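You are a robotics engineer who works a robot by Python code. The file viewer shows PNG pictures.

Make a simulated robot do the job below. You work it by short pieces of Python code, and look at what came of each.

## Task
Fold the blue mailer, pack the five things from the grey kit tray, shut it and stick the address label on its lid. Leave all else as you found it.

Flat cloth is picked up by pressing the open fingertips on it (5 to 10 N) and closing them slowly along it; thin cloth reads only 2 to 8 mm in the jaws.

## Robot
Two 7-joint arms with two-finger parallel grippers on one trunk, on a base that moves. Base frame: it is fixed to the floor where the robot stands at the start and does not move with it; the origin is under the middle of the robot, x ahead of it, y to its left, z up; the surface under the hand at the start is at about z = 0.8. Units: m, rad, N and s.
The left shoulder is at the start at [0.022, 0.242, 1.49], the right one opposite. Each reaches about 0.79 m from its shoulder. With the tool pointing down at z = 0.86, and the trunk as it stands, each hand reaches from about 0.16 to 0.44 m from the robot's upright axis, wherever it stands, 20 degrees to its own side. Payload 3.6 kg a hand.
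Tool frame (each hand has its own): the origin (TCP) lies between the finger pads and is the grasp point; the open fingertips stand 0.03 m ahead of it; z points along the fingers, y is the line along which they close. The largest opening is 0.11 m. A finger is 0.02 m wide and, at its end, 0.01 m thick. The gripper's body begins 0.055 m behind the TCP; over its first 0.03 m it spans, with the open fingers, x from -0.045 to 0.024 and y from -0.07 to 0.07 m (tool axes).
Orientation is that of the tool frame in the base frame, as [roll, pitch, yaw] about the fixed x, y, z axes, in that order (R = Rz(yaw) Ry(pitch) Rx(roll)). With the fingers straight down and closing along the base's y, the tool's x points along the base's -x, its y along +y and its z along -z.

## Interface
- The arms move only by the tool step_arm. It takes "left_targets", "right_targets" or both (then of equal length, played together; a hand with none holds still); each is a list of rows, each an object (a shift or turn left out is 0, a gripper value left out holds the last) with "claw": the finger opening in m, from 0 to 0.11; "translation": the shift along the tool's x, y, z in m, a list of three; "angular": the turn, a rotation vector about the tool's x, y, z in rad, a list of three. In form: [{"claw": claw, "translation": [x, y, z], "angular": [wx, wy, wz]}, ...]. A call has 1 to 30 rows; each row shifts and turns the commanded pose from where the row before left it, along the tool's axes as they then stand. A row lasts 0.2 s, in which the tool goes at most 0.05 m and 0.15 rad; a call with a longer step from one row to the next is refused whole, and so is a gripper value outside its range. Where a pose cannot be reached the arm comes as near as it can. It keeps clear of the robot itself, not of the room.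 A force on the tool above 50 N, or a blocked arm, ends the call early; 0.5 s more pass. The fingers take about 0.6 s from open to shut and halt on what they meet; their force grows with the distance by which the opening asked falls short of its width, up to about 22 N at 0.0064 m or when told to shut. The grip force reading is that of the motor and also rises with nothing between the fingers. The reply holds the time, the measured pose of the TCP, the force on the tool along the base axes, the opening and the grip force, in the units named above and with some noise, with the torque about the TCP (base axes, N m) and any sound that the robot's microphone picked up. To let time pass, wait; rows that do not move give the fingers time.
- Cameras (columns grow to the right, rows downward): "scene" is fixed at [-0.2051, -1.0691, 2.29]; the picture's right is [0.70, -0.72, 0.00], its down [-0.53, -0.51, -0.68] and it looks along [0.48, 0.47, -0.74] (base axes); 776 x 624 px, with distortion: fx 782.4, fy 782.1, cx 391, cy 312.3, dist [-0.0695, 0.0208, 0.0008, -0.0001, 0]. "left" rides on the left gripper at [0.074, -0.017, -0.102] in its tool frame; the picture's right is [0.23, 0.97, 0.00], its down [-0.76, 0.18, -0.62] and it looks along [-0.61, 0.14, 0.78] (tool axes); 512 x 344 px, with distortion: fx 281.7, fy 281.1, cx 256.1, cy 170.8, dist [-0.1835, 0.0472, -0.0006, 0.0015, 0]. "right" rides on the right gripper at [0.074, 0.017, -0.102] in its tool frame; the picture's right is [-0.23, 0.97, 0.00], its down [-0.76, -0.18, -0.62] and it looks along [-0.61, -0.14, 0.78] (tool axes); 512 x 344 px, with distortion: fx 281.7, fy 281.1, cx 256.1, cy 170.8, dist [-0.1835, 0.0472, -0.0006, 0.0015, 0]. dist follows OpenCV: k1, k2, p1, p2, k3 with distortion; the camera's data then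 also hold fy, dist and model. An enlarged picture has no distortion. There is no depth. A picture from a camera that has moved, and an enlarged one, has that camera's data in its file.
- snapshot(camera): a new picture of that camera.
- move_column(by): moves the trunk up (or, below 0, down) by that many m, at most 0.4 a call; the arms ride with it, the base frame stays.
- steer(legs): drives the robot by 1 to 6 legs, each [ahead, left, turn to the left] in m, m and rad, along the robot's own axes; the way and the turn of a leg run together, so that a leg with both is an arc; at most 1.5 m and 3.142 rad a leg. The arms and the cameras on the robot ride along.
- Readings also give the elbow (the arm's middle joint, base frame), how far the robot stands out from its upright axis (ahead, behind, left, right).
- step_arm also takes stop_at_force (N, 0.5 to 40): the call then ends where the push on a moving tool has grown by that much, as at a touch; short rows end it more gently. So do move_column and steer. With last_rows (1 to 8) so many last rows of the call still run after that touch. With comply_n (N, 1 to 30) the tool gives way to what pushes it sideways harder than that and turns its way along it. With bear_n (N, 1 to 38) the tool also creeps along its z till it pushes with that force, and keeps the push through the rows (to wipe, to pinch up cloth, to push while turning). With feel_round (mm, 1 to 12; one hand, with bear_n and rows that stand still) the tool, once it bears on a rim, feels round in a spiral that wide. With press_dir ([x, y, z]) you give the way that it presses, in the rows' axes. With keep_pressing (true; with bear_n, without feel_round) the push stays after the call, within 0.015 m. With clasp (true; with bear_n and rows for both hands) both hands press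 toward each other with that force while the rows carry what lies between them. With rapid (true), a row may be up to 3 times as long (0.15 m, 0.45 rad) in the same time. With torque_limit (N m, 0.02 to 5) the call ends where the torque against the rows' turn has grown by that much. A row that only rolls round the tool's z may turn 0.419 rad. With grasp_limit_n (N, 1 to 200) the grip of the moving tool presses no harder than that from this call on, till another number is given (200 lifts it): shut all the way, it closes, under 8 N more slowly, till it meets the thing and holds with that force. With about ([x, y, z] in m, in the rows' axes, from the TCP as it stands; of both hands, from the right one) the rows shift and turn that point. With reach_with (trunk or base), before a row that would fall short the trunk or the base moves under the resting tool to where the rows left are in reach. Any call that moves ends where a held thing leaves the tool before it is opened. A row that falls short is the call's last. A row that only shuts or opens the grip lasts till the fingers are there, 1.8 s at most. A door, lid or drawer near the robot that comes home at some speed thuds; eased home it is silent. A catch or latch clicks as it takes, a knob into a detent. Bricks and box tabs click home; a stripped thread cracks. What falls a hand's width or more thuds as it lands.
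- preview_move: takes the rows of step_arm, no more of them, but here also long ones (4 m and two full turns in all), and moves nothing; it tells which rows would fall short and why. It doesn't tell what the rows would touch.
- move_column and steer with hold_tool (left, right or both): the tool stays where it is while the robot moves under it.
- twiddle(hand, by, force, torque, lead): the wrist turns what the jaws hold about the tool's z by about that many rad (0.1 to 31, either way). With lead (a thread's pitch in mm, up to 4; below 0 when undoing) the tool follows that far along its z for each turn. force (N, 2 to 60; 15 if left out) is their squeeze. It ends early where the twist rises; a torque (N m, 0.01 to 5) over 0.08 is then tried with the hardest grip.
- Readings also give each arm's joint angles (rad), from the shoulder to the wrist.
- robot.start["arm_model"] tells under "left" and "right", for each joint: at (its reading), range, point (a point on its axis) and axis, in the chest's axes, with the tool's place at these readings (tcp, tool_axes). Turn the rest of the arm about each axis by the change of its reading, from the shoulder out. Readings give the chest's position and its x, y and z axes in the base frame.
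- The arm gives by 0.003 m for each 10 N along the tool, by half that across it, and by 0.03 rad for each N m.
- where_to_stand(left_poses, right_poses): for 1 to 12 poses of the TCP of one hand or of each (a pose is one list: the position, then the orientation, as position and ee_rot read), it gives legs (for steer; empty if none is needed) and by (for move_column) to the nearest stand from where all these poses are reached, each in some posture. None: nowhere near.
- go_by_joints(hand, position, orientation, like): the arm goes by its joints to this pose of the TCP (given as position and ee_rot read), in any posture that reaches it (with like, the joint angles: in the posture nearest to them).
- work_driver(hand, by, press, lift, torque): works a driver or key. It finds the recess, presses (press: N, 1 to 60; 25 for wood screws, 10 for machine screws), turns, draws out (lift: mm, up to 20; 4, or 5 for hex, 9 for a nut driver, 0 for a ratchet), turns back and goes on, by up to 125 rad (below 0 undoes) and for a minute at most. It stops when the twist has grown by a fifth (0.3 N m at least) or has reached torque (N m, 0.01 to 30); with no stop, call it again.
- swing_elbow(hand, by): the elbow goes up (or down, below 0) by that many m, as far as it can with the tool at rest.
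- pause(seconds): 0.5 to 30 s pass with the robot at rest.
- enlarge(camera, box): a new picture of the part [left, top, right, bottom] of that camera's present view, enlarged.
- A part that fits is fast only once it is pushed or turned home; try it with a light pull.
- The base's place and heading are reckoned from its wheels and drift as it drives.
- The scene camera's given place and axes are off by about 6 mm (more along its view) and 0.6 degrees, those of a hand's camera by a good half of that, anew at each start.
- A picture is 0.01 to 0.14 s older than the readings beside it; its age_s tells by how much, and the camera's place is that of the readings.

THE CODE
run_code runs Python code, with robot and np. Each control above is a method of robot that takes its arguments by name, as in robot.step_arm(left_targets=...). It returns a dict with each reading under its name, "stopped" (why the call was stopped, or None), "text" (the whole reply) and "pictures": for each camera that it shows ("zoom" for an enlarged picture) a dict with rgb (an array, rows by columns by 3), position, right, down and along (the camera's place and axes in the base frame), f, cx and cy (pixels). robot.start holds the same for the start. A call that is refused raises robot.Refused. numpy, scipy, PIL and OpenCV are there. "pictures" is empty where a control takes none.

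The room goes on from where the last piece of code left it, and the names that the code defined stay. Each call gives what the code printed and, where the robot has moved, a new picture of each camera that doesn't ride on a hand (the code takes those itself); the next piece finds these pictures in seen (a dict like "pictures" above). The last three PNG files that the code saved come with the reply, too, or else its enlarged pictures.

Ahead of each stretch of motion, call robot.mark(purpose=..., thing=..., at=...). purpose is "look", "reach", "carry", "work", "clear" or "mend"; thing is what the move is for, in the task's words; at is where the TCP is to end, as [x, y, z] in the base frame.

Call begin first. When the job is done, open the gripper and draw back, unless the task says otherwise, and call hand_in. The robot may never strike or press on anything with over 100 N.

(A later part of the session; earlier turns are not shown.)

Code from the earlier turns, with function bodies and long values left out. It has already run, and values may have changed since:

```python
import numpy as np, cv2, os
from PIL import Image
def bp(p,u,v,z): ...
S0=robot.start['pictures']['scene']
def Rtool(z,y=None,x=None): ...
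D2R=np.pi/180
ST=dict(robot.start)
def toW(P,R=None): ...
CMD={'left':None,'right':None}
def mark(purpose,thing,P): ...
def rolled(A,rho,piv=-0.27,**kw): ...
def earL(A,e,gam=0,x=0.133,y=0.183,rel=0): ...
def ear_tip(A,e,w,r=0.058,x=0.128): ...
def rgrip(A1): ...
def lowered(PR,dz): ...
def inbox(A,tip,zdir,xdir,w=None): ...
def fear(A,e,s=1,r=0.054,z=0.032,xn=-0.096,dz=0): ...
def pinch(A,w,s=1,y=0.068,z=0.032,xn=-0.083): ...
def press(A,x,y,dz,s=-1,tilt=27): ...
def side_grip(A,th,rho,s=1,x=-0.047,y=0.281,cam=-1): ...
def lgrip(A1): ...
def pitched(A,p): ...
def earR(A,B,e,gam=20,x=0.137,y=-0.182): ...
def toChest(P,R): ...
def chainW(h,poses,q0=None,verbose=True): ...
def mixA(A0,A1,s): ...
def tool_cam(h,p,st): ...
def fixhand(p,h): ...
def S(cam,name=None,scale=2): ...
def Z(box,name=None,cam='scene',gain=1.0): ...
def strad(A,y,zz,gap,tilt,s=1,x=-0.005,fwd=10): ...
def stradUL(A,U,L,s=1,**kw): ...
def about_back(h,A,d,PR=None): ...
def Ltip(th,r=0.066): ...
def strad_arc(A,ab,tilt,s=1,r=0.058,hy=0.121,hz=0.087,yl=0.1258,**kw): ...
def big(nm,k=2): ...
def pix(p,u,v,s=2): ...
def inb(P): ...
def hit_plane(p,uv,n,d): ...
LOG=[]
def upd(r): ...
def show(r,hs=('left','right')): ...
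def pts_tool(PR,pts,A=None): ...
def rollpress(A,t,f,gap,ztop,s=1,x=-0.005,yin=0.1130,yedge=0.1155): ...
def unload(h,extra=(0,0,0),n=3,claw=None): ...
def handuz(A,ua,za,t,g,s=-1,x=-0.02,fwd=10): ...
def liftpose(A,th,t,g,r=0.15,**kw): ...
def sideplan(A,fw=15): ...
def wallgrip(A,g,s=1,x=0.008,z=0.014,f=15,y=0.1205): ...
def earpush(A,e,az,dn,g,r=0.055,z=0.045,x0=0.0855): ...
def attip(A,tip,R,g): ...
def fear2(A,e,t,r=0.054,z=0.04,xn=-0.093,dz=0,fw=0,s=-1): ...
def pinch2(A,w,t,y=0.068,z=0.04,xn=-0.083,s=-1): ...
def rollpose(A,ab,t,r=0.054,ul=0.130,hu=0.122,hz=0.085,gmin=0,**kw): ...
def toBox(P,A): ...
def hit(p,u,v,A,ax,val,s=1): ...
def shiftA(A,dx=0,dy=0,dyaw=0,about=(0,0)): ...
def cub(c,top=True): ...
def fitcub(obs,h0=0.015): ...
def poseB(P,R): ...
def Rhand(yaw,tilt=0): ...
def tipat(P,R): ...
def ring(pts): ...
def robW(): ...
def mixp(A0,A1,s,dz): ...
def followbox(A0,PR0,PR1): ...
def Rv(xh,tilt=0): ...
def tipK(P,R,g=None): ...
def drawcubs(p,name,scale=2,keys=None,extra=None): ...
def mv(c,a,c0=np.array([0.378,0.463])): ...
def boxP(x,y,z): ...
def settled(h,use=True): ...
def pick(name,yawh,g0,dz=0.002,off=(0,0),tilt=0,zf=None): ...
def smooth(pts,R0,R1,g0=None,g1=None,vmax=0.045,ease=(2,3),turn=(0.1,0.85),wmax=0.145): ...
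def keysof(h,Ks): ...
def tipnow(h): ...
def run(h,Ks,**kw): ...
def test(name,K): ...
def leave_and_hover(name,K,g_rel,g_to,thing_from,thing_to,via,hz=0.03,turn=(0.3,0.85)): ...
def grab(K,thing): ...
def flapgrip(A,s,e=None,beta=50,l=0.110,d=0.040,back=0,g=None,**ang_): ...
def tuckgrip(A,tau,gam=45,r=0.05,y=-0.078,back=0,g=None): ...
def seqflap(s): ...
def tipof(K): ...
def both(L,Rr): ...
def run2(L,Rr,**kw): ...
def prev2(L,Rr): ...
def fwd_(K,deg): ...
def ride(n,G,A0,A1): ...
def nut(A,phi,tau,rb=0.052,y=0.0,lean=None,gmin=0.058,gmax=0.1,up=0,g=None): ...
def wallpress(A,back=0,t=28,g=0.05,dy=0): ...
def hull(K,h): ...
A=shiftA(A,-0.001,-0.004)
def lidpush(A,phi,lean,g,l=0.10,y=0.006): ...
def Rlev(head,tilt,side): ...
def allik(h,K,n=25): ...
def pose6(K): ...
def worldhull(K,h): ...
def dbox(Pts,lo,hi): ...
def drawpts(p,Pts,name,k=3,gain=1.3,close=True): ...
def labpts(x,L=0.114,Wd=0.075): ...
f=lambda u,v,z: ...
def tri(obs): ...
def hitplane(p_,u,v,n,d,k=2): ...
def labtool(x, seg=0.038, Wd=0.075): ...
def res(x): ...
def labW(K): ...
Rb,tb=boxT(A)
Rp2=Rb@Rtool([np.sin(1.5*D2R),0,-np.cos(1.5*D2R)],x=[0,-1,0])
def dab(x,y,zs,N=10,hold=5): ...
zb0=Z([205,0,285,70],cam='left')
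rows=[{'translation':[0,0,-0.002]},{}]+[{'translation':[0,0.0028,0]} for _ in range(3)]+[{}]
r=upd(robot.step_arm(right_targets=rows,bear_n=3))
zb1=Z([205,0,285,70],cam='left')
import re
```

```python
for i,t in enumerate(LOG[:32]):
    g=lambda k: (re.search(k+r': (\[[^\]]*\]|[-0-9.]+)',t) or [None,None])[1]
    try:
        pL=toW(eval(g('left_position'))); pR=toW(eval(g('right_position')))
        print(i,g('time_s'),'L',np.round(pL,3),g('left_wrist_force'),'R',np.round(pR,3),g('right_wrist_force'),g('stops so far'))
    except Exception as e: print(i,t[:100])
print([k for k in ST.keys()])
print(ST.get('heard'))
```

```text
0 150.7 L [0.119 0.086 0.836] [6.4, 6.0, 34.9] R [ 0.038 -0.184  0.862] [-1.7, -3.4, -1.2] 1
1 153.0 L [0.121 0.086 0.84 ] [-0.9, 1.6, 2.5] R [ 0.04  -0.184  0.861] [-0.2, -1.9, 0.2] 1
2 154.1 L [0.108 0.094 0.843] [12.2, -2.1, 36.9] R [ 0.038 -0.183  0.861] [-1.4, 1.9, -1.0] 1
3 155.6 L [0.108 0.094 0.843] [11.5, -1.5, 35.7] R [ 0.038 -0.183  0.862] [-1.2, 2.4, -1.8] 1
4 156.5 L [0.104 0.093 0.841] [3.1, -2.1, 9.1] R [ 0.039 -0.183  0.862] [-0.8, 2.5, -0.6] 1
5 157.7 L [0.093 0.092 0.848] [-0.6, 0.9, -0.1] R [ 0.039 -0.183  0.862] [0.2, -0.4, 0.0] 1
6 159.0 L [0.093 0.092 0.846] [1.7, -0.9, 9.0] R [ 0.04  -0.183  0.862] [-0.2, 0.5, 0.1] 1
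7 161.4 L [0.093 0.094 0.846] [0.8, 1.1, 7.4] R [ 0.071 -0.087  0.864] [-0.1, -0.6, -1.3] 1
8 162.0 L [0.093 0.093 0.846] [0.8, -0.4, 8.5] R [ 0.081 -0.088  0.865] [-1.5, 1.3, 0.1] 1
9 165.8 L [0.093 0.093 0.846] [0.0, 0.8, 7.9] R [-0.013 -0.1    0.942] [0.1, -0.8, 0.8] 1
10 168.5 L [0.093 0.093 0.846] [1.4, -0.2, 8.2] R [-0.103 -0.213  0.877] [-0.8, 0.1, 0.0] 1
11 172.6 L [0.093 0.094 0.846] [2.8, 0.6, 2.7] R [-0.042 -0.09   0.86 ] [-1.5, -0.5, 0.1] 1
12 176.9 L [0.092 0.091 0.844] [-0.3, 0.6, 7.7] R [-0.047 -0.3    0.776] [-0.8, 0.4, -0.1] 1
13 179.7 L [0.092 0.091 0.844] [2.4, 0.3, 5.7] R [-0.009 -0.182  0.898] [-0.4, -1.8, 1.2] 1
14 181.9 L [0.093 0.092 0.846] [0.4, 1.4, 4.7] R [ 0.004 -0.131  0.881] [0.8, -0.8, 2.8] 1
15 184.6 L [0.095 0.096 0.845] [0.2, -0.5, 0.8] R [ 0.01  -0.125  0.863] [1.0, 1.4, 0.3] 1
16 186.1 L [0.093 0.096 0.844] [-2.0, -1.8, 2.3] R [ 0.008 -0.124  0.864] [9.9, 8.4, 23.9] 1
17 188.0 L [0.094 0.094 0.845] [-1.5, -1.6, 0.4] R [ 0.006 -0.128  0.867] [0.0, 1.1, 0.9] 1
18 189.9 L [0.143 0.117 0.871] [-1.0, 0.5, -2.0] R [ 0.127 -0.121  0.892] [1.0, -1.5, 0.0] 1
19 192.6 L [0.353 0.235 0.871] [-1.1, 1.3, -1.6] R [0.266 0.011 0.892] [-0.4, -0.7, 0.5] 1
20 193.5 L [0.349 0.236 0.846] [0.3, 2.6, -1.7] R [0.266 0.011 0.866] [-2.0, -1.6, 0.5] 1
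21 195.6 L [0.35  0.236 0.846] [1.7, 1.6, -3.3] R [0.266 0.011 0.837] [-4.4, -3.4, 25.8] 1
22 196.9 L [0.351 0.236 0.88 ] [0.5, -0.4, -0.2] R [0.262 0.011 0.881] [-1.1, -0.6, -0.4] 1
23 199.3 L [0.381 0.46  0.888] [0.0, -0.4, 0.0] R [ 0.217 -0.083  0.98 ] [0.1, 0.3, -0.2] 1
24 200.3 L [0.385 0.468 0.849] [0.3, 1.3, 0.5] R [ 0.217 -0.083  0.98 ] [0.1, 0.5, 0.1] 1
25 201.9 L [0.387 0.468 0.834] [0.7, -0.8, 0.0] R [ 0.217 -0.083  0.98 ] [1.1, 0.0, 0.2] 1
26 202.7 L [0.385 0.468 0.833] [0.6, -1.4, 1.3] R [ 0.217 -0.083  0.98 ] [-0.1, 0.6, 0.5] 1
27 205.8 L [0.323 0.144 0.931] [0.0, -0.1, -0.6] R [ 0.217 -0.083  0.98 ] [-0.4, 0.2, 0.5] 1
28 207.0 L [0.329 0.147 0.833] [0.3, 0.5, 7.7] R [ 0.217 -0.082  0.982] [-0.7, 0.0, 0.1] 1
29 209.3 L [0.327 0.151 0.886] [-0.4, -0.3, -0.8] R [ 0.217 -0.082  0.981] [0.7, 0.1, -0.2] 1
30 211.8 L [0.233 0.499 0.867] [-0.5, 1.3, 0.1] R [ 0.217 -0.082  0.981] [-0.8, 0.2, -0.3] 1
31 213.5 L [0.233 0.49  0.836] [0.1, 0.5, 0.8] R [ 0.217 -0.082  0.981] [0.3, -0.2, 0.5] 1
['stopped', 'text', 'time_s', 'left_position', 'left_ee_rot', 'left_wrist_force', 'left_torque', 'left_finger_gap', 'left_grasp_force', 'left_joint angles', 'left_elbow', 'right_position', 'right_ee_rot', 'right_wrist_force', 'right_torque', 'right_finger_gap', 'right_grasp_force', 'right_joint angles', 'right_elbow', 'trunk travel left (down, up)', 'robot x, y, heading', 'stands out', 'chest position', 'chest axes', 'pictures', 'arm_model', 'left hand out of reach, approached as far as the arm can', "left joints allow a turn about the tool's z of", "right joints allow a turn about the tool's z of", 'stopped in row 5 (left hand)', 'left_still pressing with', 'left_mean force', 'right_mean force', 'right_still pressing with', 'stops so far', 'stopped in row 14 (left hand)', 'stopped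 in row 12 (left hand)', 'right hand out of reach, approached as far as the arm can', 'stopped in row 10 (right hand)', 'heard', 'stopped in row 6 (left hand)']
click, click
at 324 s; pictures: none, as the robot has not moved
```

```python
Kl=settled('left'); Kr=settled('right'); tl=tipof(Kl); tr_=tipof(Kr)
RlE=Rlev(-12,32,1); RrE=Rb@Rtool([np.sin(14*D2R),0,-np.cos(14*D2R)],x=[0,-1,0])
L=smooth([tl,tl+[0.012,0.06,0.035],[0.275,0.345,0.99]],Kl[1],RlE,0.0135,0.09,vmax=0.04,ease=(3,3),turn=(0.25,1.0))
Rr_=smooth([tr_,tr_+[0,0,0.06],[0.19,-0.17,1.0]],Kr[1],RrE,0.0,0.09,vmax=0.045,ease=(3,3),turn=(0.25,1.0))
n=max(len(L),len(Rr_)); L=[Kl+(0.0135,)]*(n-len(L))+L; Rr_=Rr_+[Rr_[-1]]*(n-len(Rr_))
for a,b in zip(L,Rr_):
    Ha=worldhull(a,'left'); Hb=worldhull(b,'right')
    print(np.round(tipof(a),3),np.round(tipof(b),3),'box L %.3f R %.3f'%(dbox(np.array([toBox(h,A) for h in Ha]),[-0.09,-0.126,0],[0.085,0.126,0.083]),dbox(np.array([toBox(h,A) for h in Hb]),[-0.09,-0.126,0],[0.085,0.126,0.081])),'LR %.3f'%np.linalg.norm(Ha[:,None]-Hb[None],axis=2).min())
r=prev2(L,Rr_)
if 'every row is in reach' in r['text']:
    mark('clear','mailer',Rr_[-1][0])
    r=run2(L,Rr_)
    pl=S('left','l0.png'); pr=S('right','r0.png'); zS=Z([390,320,530,460],'z1.png',gain=1.4); big('z1.png',2)
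```

```text
[0.229 0.116 0.915] [0.267 0.104 0.893] box L 0.014 R 0.010 LR 0.021
[0.231 0.123 0.92 ] [0.267 0.104 0.915] box L 0.018 R 0.032 LR 0.023
[0.234 0.139 0.929] [0.263 0.088 0.942] box L 0.027 R 0.059 LR 0.035
[0.239 0.162 0.941] [0.252 0.048 0.954] box L 0.040 R 0.070 LR 0.068
[0.245 0.195 0.954] [0.24  0.008 0.963] box L 0.048 R 0.078 LR 0.129
[0.252 0.23  0.963] [ 0.228 -0.033  0.971] box L 0.051 R 0.090 LR 0.196
[0.259 0.264 0.971] [ 0.217 -0.074  0.98 ] box L 0.056 R 0.116 LR 0.263
[0.266 0.299 0.979] [ 0.205 -0.115  0.989] box L 0.068 R 0.150 LR 0.334
[0.271 0.324 0.985] [ 0.197 -0.145  0.995] box L 0.085 R 0.176 LR 0.387
[0.274 0.339 0.989] [ 0.192 -0.163  0.999] box L 0.098 R 0.194 LR 0.420
[0.275 0.345 0.99 ] [ 0.19 -0.17  1.  ] box L 0.103 R 0.200 LR 0.432
rows 11 | left hand would fall short: row 10, 11 (row 10: joint 4 at its end (1 is at the shoulder); short by 0.017 m and 0.035 rad; the last pose is in reach with the trunk moved by 0.05 m; with reach_with the robot looks for a place from which the rows are in reach)
at 324 s; pictures: scene
```

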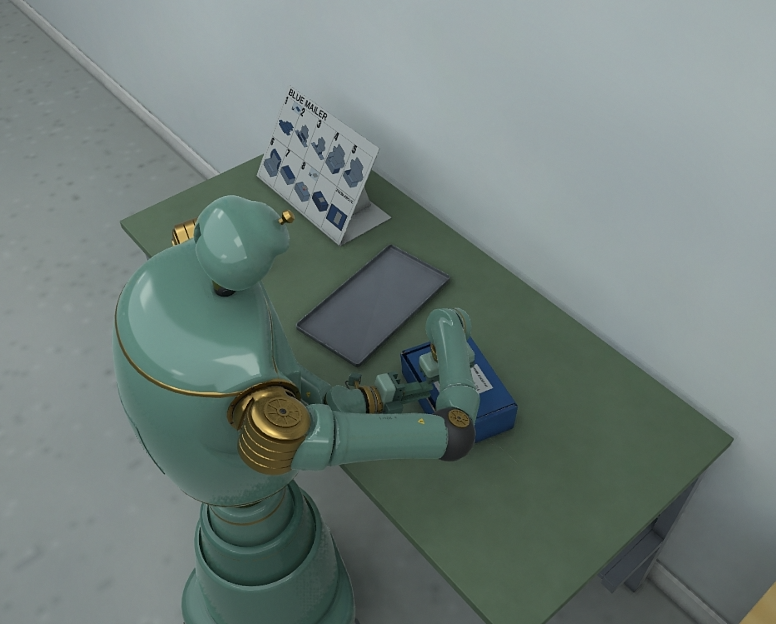

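```python
RlE=Rlev(-12,28,1)
L=smooth([tl,tl+[0.014,0.06,0.035],[0.295,0.39,0.955]],Kl[1],RlE,0.0135,0.09,vmax=0.045,ease=(3,3),turn=(0.3,1.0))
Rr_=smooth([tr_,tr_+[0,0,0.06],[0.19,-0.17,1.0]],Kr[1],RrE,0.0,0.09,vmax=0.045,ease=(3,3),turn=(0.25,1.0))
n=max(len(L),len(Rr_)); L=[Kl+(0.0135,)]*(n-len(L))+L; Rr_=Rr_+[Rr_[-1]]*(n-len(Rr_))
m=[]
for a,b in zip(L,Rr_):
    Ha=worldhull(a,'left'); Hb=worldhull(b,'right')
    m.append([dbox(np.array([toBox(h,A) for h in Ha]),[-0.09,-0.126,0],[0.085,0.126,0.083]),np.linalg.norm(Ha[:,None]-Hb[None],axis=2).min(),Ha[:,2].min()])
m=np.array(m); print(np.round(m.T,3))
r=prev2(L,Rr_)
if 'every row is in reach' in r['text'] and m[:,0].min()>0.01 and m[:,1].min()>0.018:
    mark('clear','mailer',Rr_[-1][0])
    r=run2(L,Rr_)
    pl=S('left','l0.png'); pr=S('right','r0.png'); zS=Z([390,320,530,460],'z1.png',gain=1.4); big('z1.png',2)
```

```text
[[0.014 0.019 0.029 0.042 0.046 0.041 0.045 0.076 0.104 0.122 0.129]
 [0.021 0.023 0.034 0.076 0.146 0.221 0.296 0.375 0.434 0.47  0.483]
 [0.864 0.869 0.88  0.892 0.902 0.909 0.916 0.913 0.909 0.907 0.906]]
rows 11 | every row is in reach
t 327.6 stopped: None
  left p [0.2673 0.395  0.9707] z [ 0.86 -0.19 -0.47] F [-0.2  0.1  0.9] T [ 0.03  0.01 -0.02] gap 0.0898 g 0.0 q [-0.03  0.86 -0.62  2.46  0.04 -1.47  0.03]
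  right p [ 0.1809 -0.1662  1.0275] z [ 0.23 -0.06 -0.97] F [-1.8 -0.4 -0.3] T [-0.    0.02  0.  ] gap 0.0894 g 0.0 q [ 1.37  1.11 -1.35  1.96  1.78 -1.69 -0.23]
at 328 s; pictures: scene, l0.png, r0.png, z1.png
```

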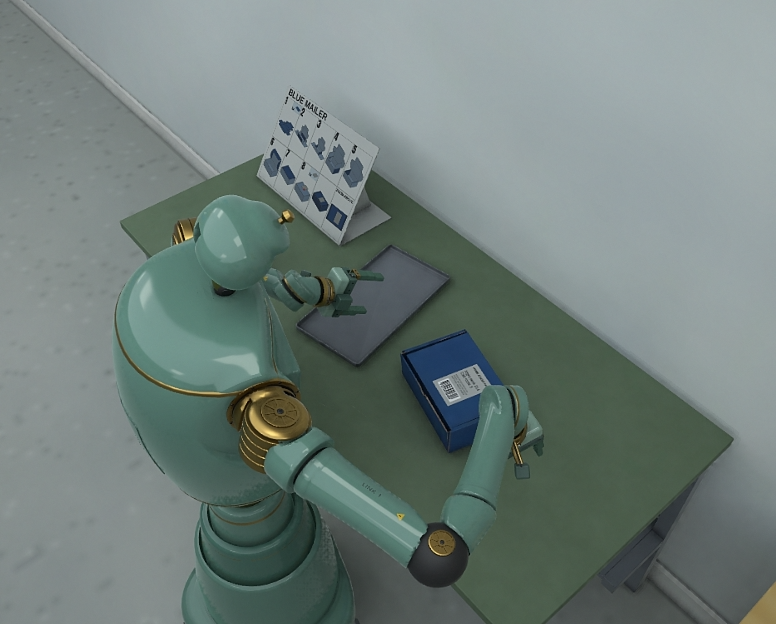

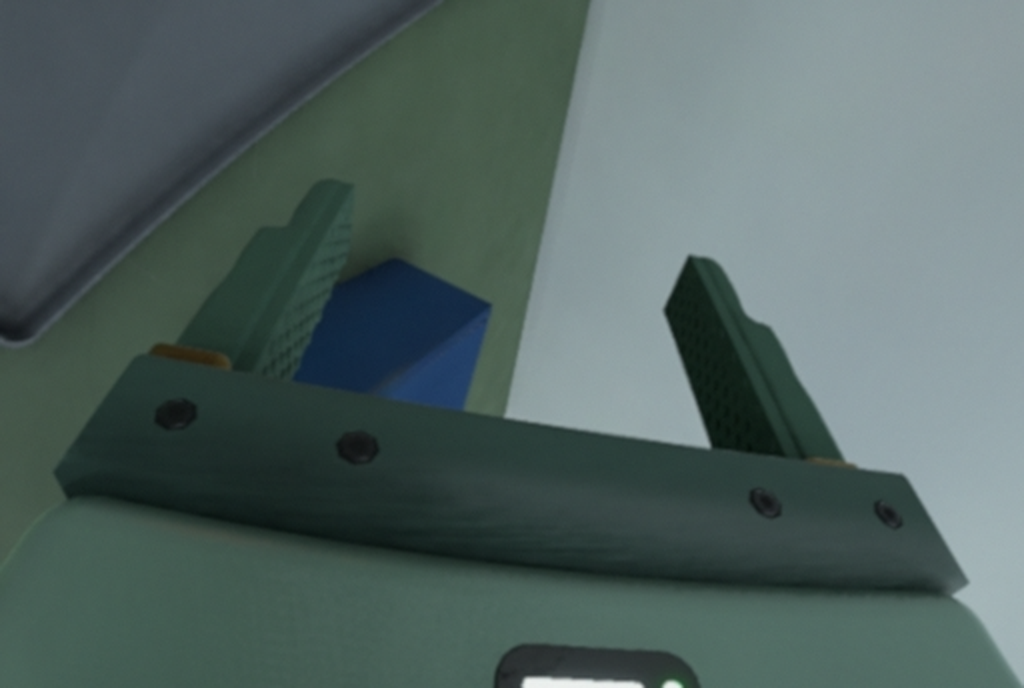

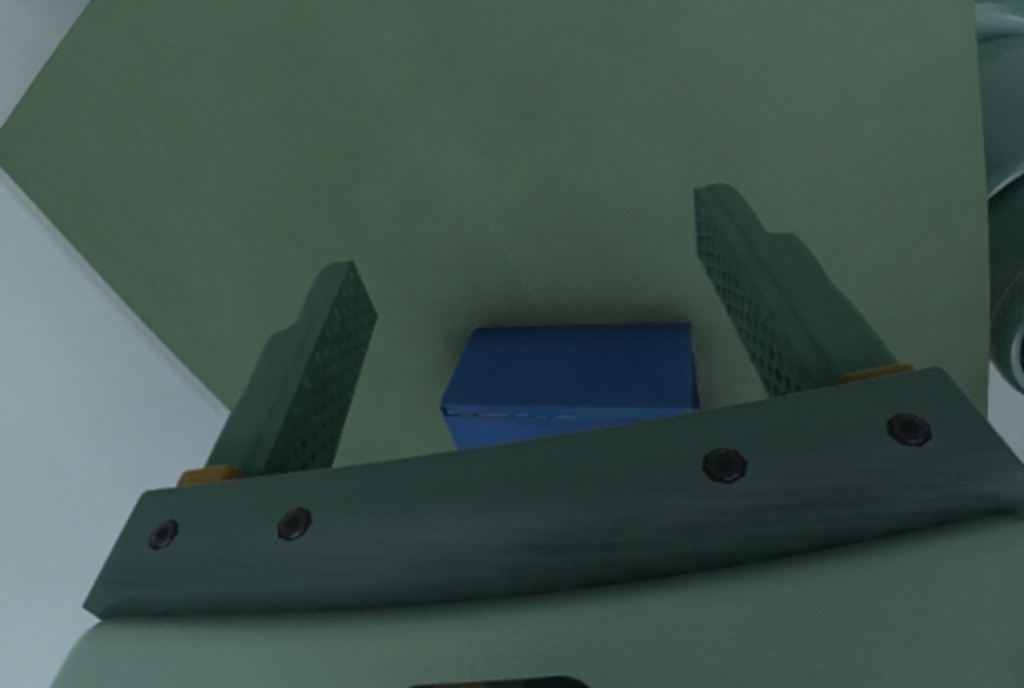

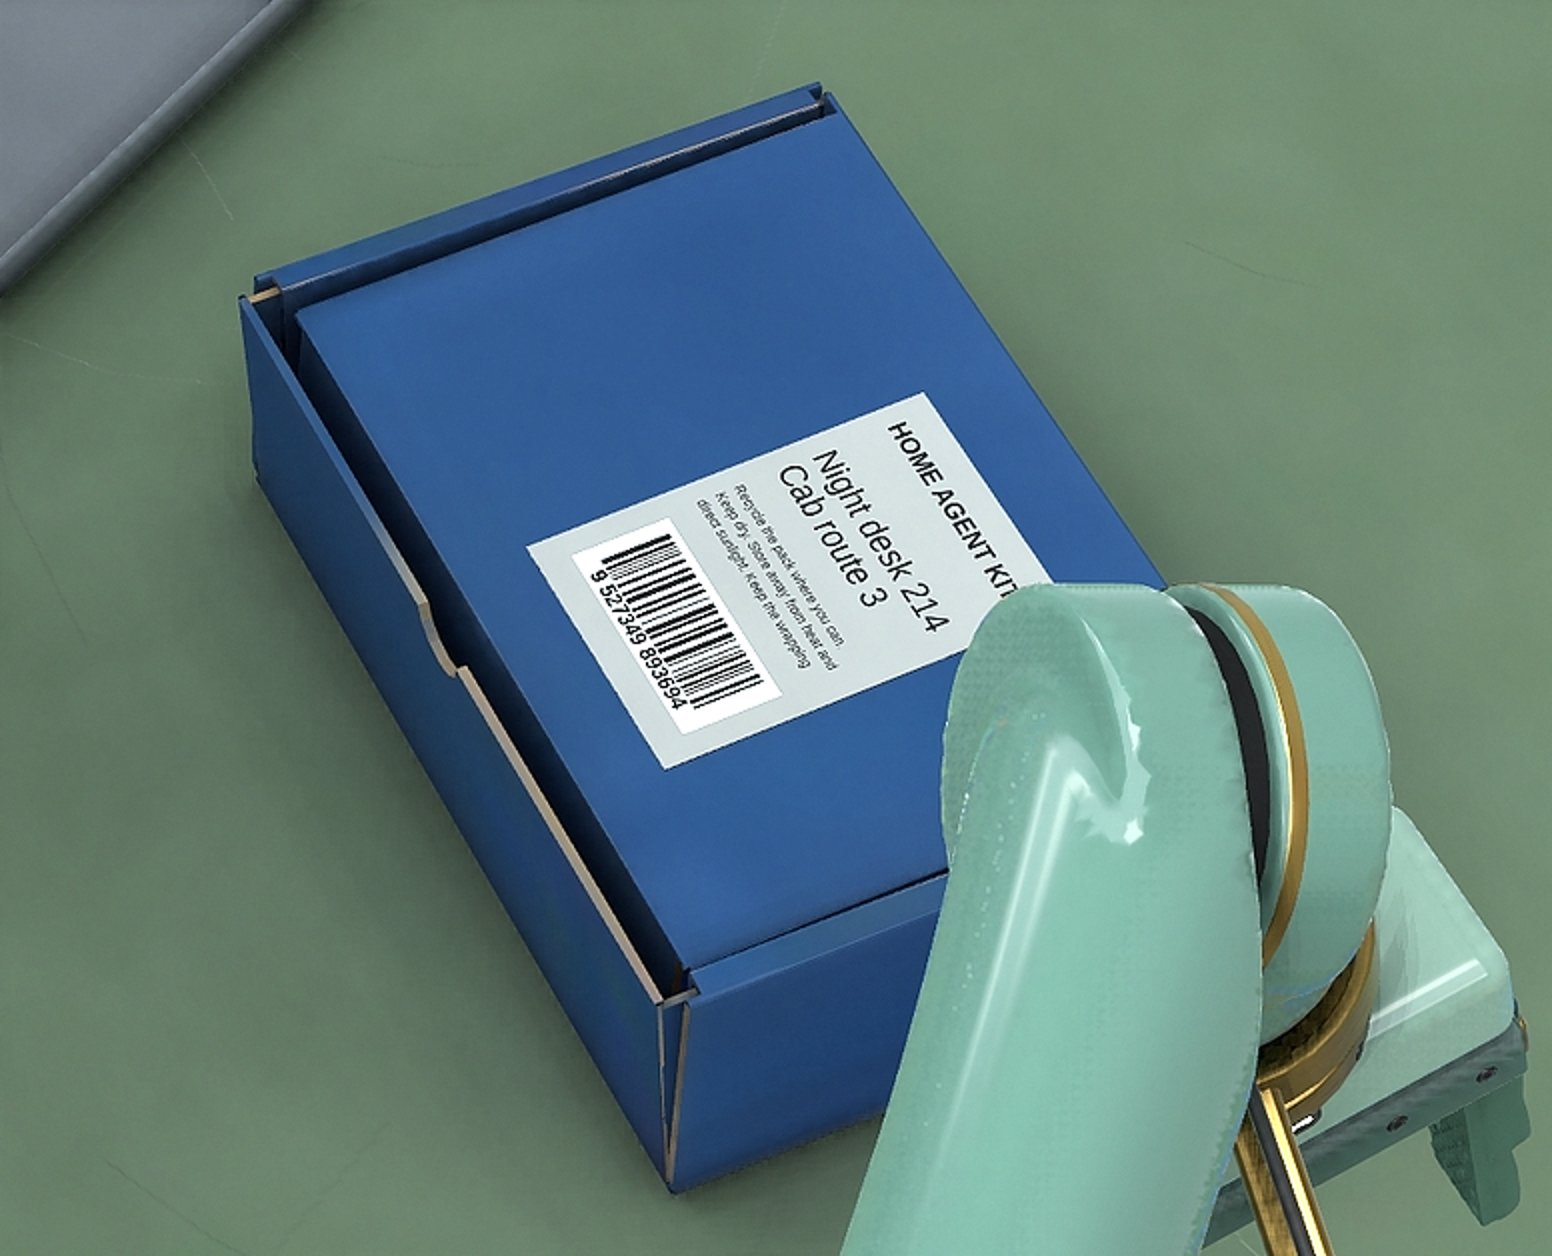

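```python
a0=Z([390,320,530,460]); b0=Z([205,145,365,235],cam='right')
r=upd(robot.pause(seconds=3))
a1=Z([390,320,530,460]); b1=Z([205,145,365,235],cam='right')
d=np.abs(cv2.GaussianBlur(a0['rgb'].astype(np.float32),(0,0),1.5)-cv2.GaussianBlur(a1['rgb'].astype(np.float32),(0,0),1.5)).max(2) if 'cv2' in globals() else None
print('max change',None if d is None else (d.max(),(d>25).sum()))
Image.fromarray(np.clip(np.vstack([b0['rgb'],b1['rgb']])*2.0,0,255).astype(np.uint8)).resize((1024,1384),Image.BICUBIC).save('r0.png')
pS=S('scene')
Image.fromarray(np.hstack([S0['rgb'],pS['rgb']])).save('s0.png')
# label place on the lid, from the scene picture
f=lambda u,v: toBox(bp(a1,(u+.5)/2-.5,(v+.5)/2-.5,0.884),A)
print('label',f(527,546),f(923,392),f(665,769)); print('lid',f(297,315),f(838,112),f(684,968))
print(r['text'][-200:])
```

```text
max change (np.float32(19.380905), np.int64(0))
label [-0.0612  0.0123  0.082 ] [0.0536 0.0151 0.082 ] [-0.0608 -0.0633  0.082 ]
lid [-0.0824  0.1043  0.082 ] [0.0785 0.1085 0.082 ] [-0.0832 -0.1172  0.082 ]
t: [0.534, 0.307, 0.542, 0.578]
chest position: [0.2521, -0.2236, 1.2579]
chest axes: [[0.9148, -0.3933, -0.0921], [0.395, 0.9187, 0.0], [0.0846, -0.0364, 0.9957]]
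stops so far: 1, the hardest at 52 N
at 331 s; pictures: scene, r0.png, s0.png
```

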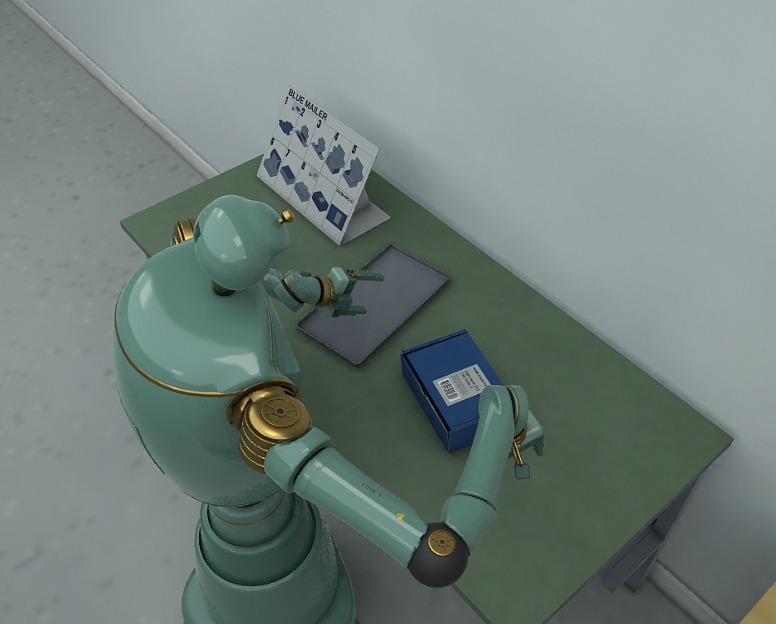

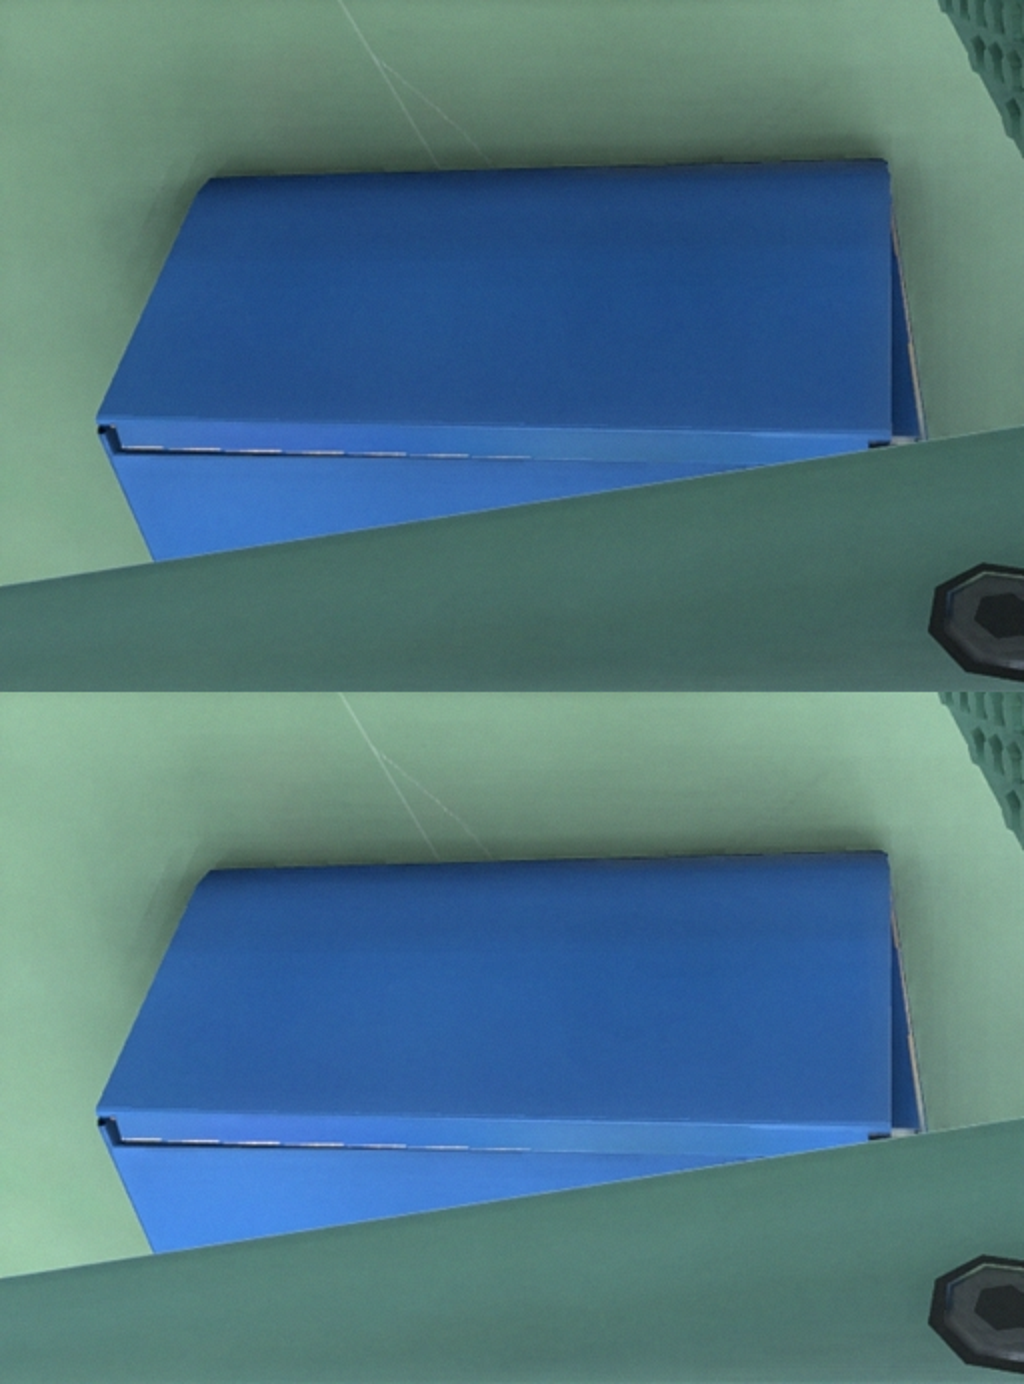

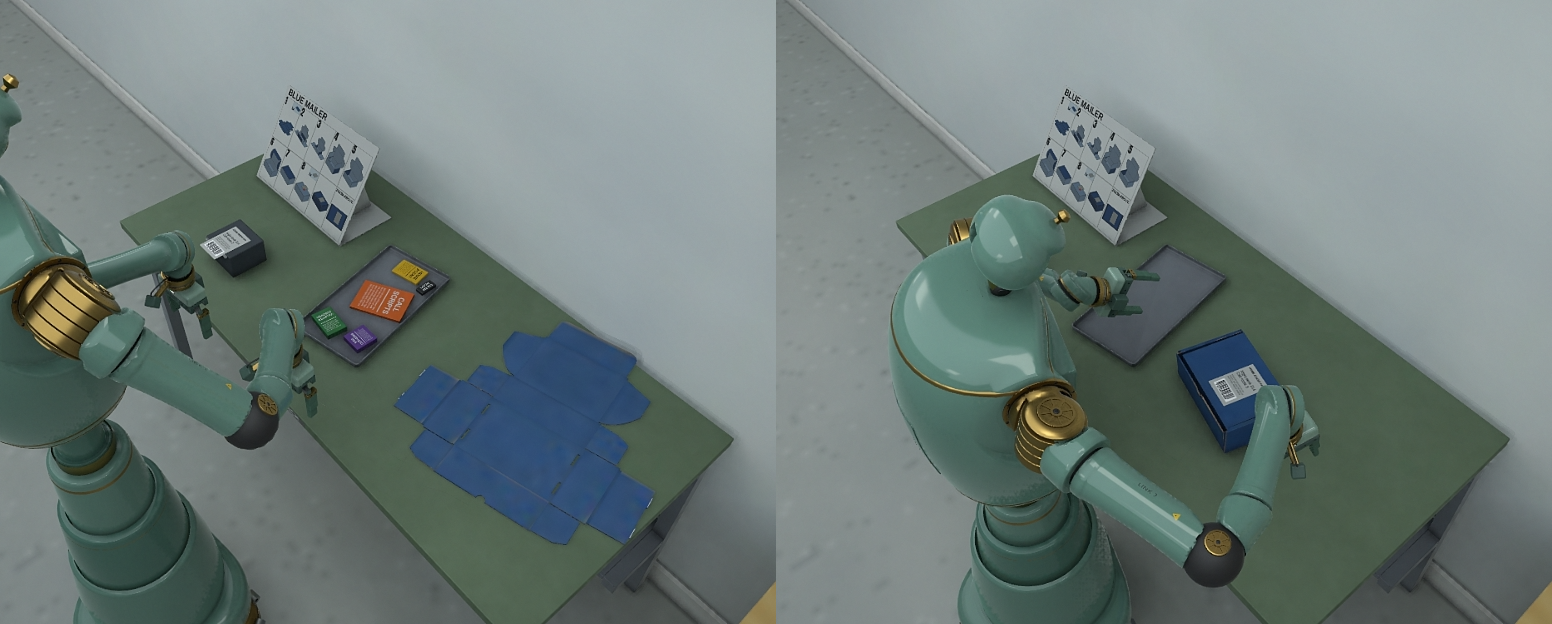

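Request:
hand_in()

```text
Handed in.
```

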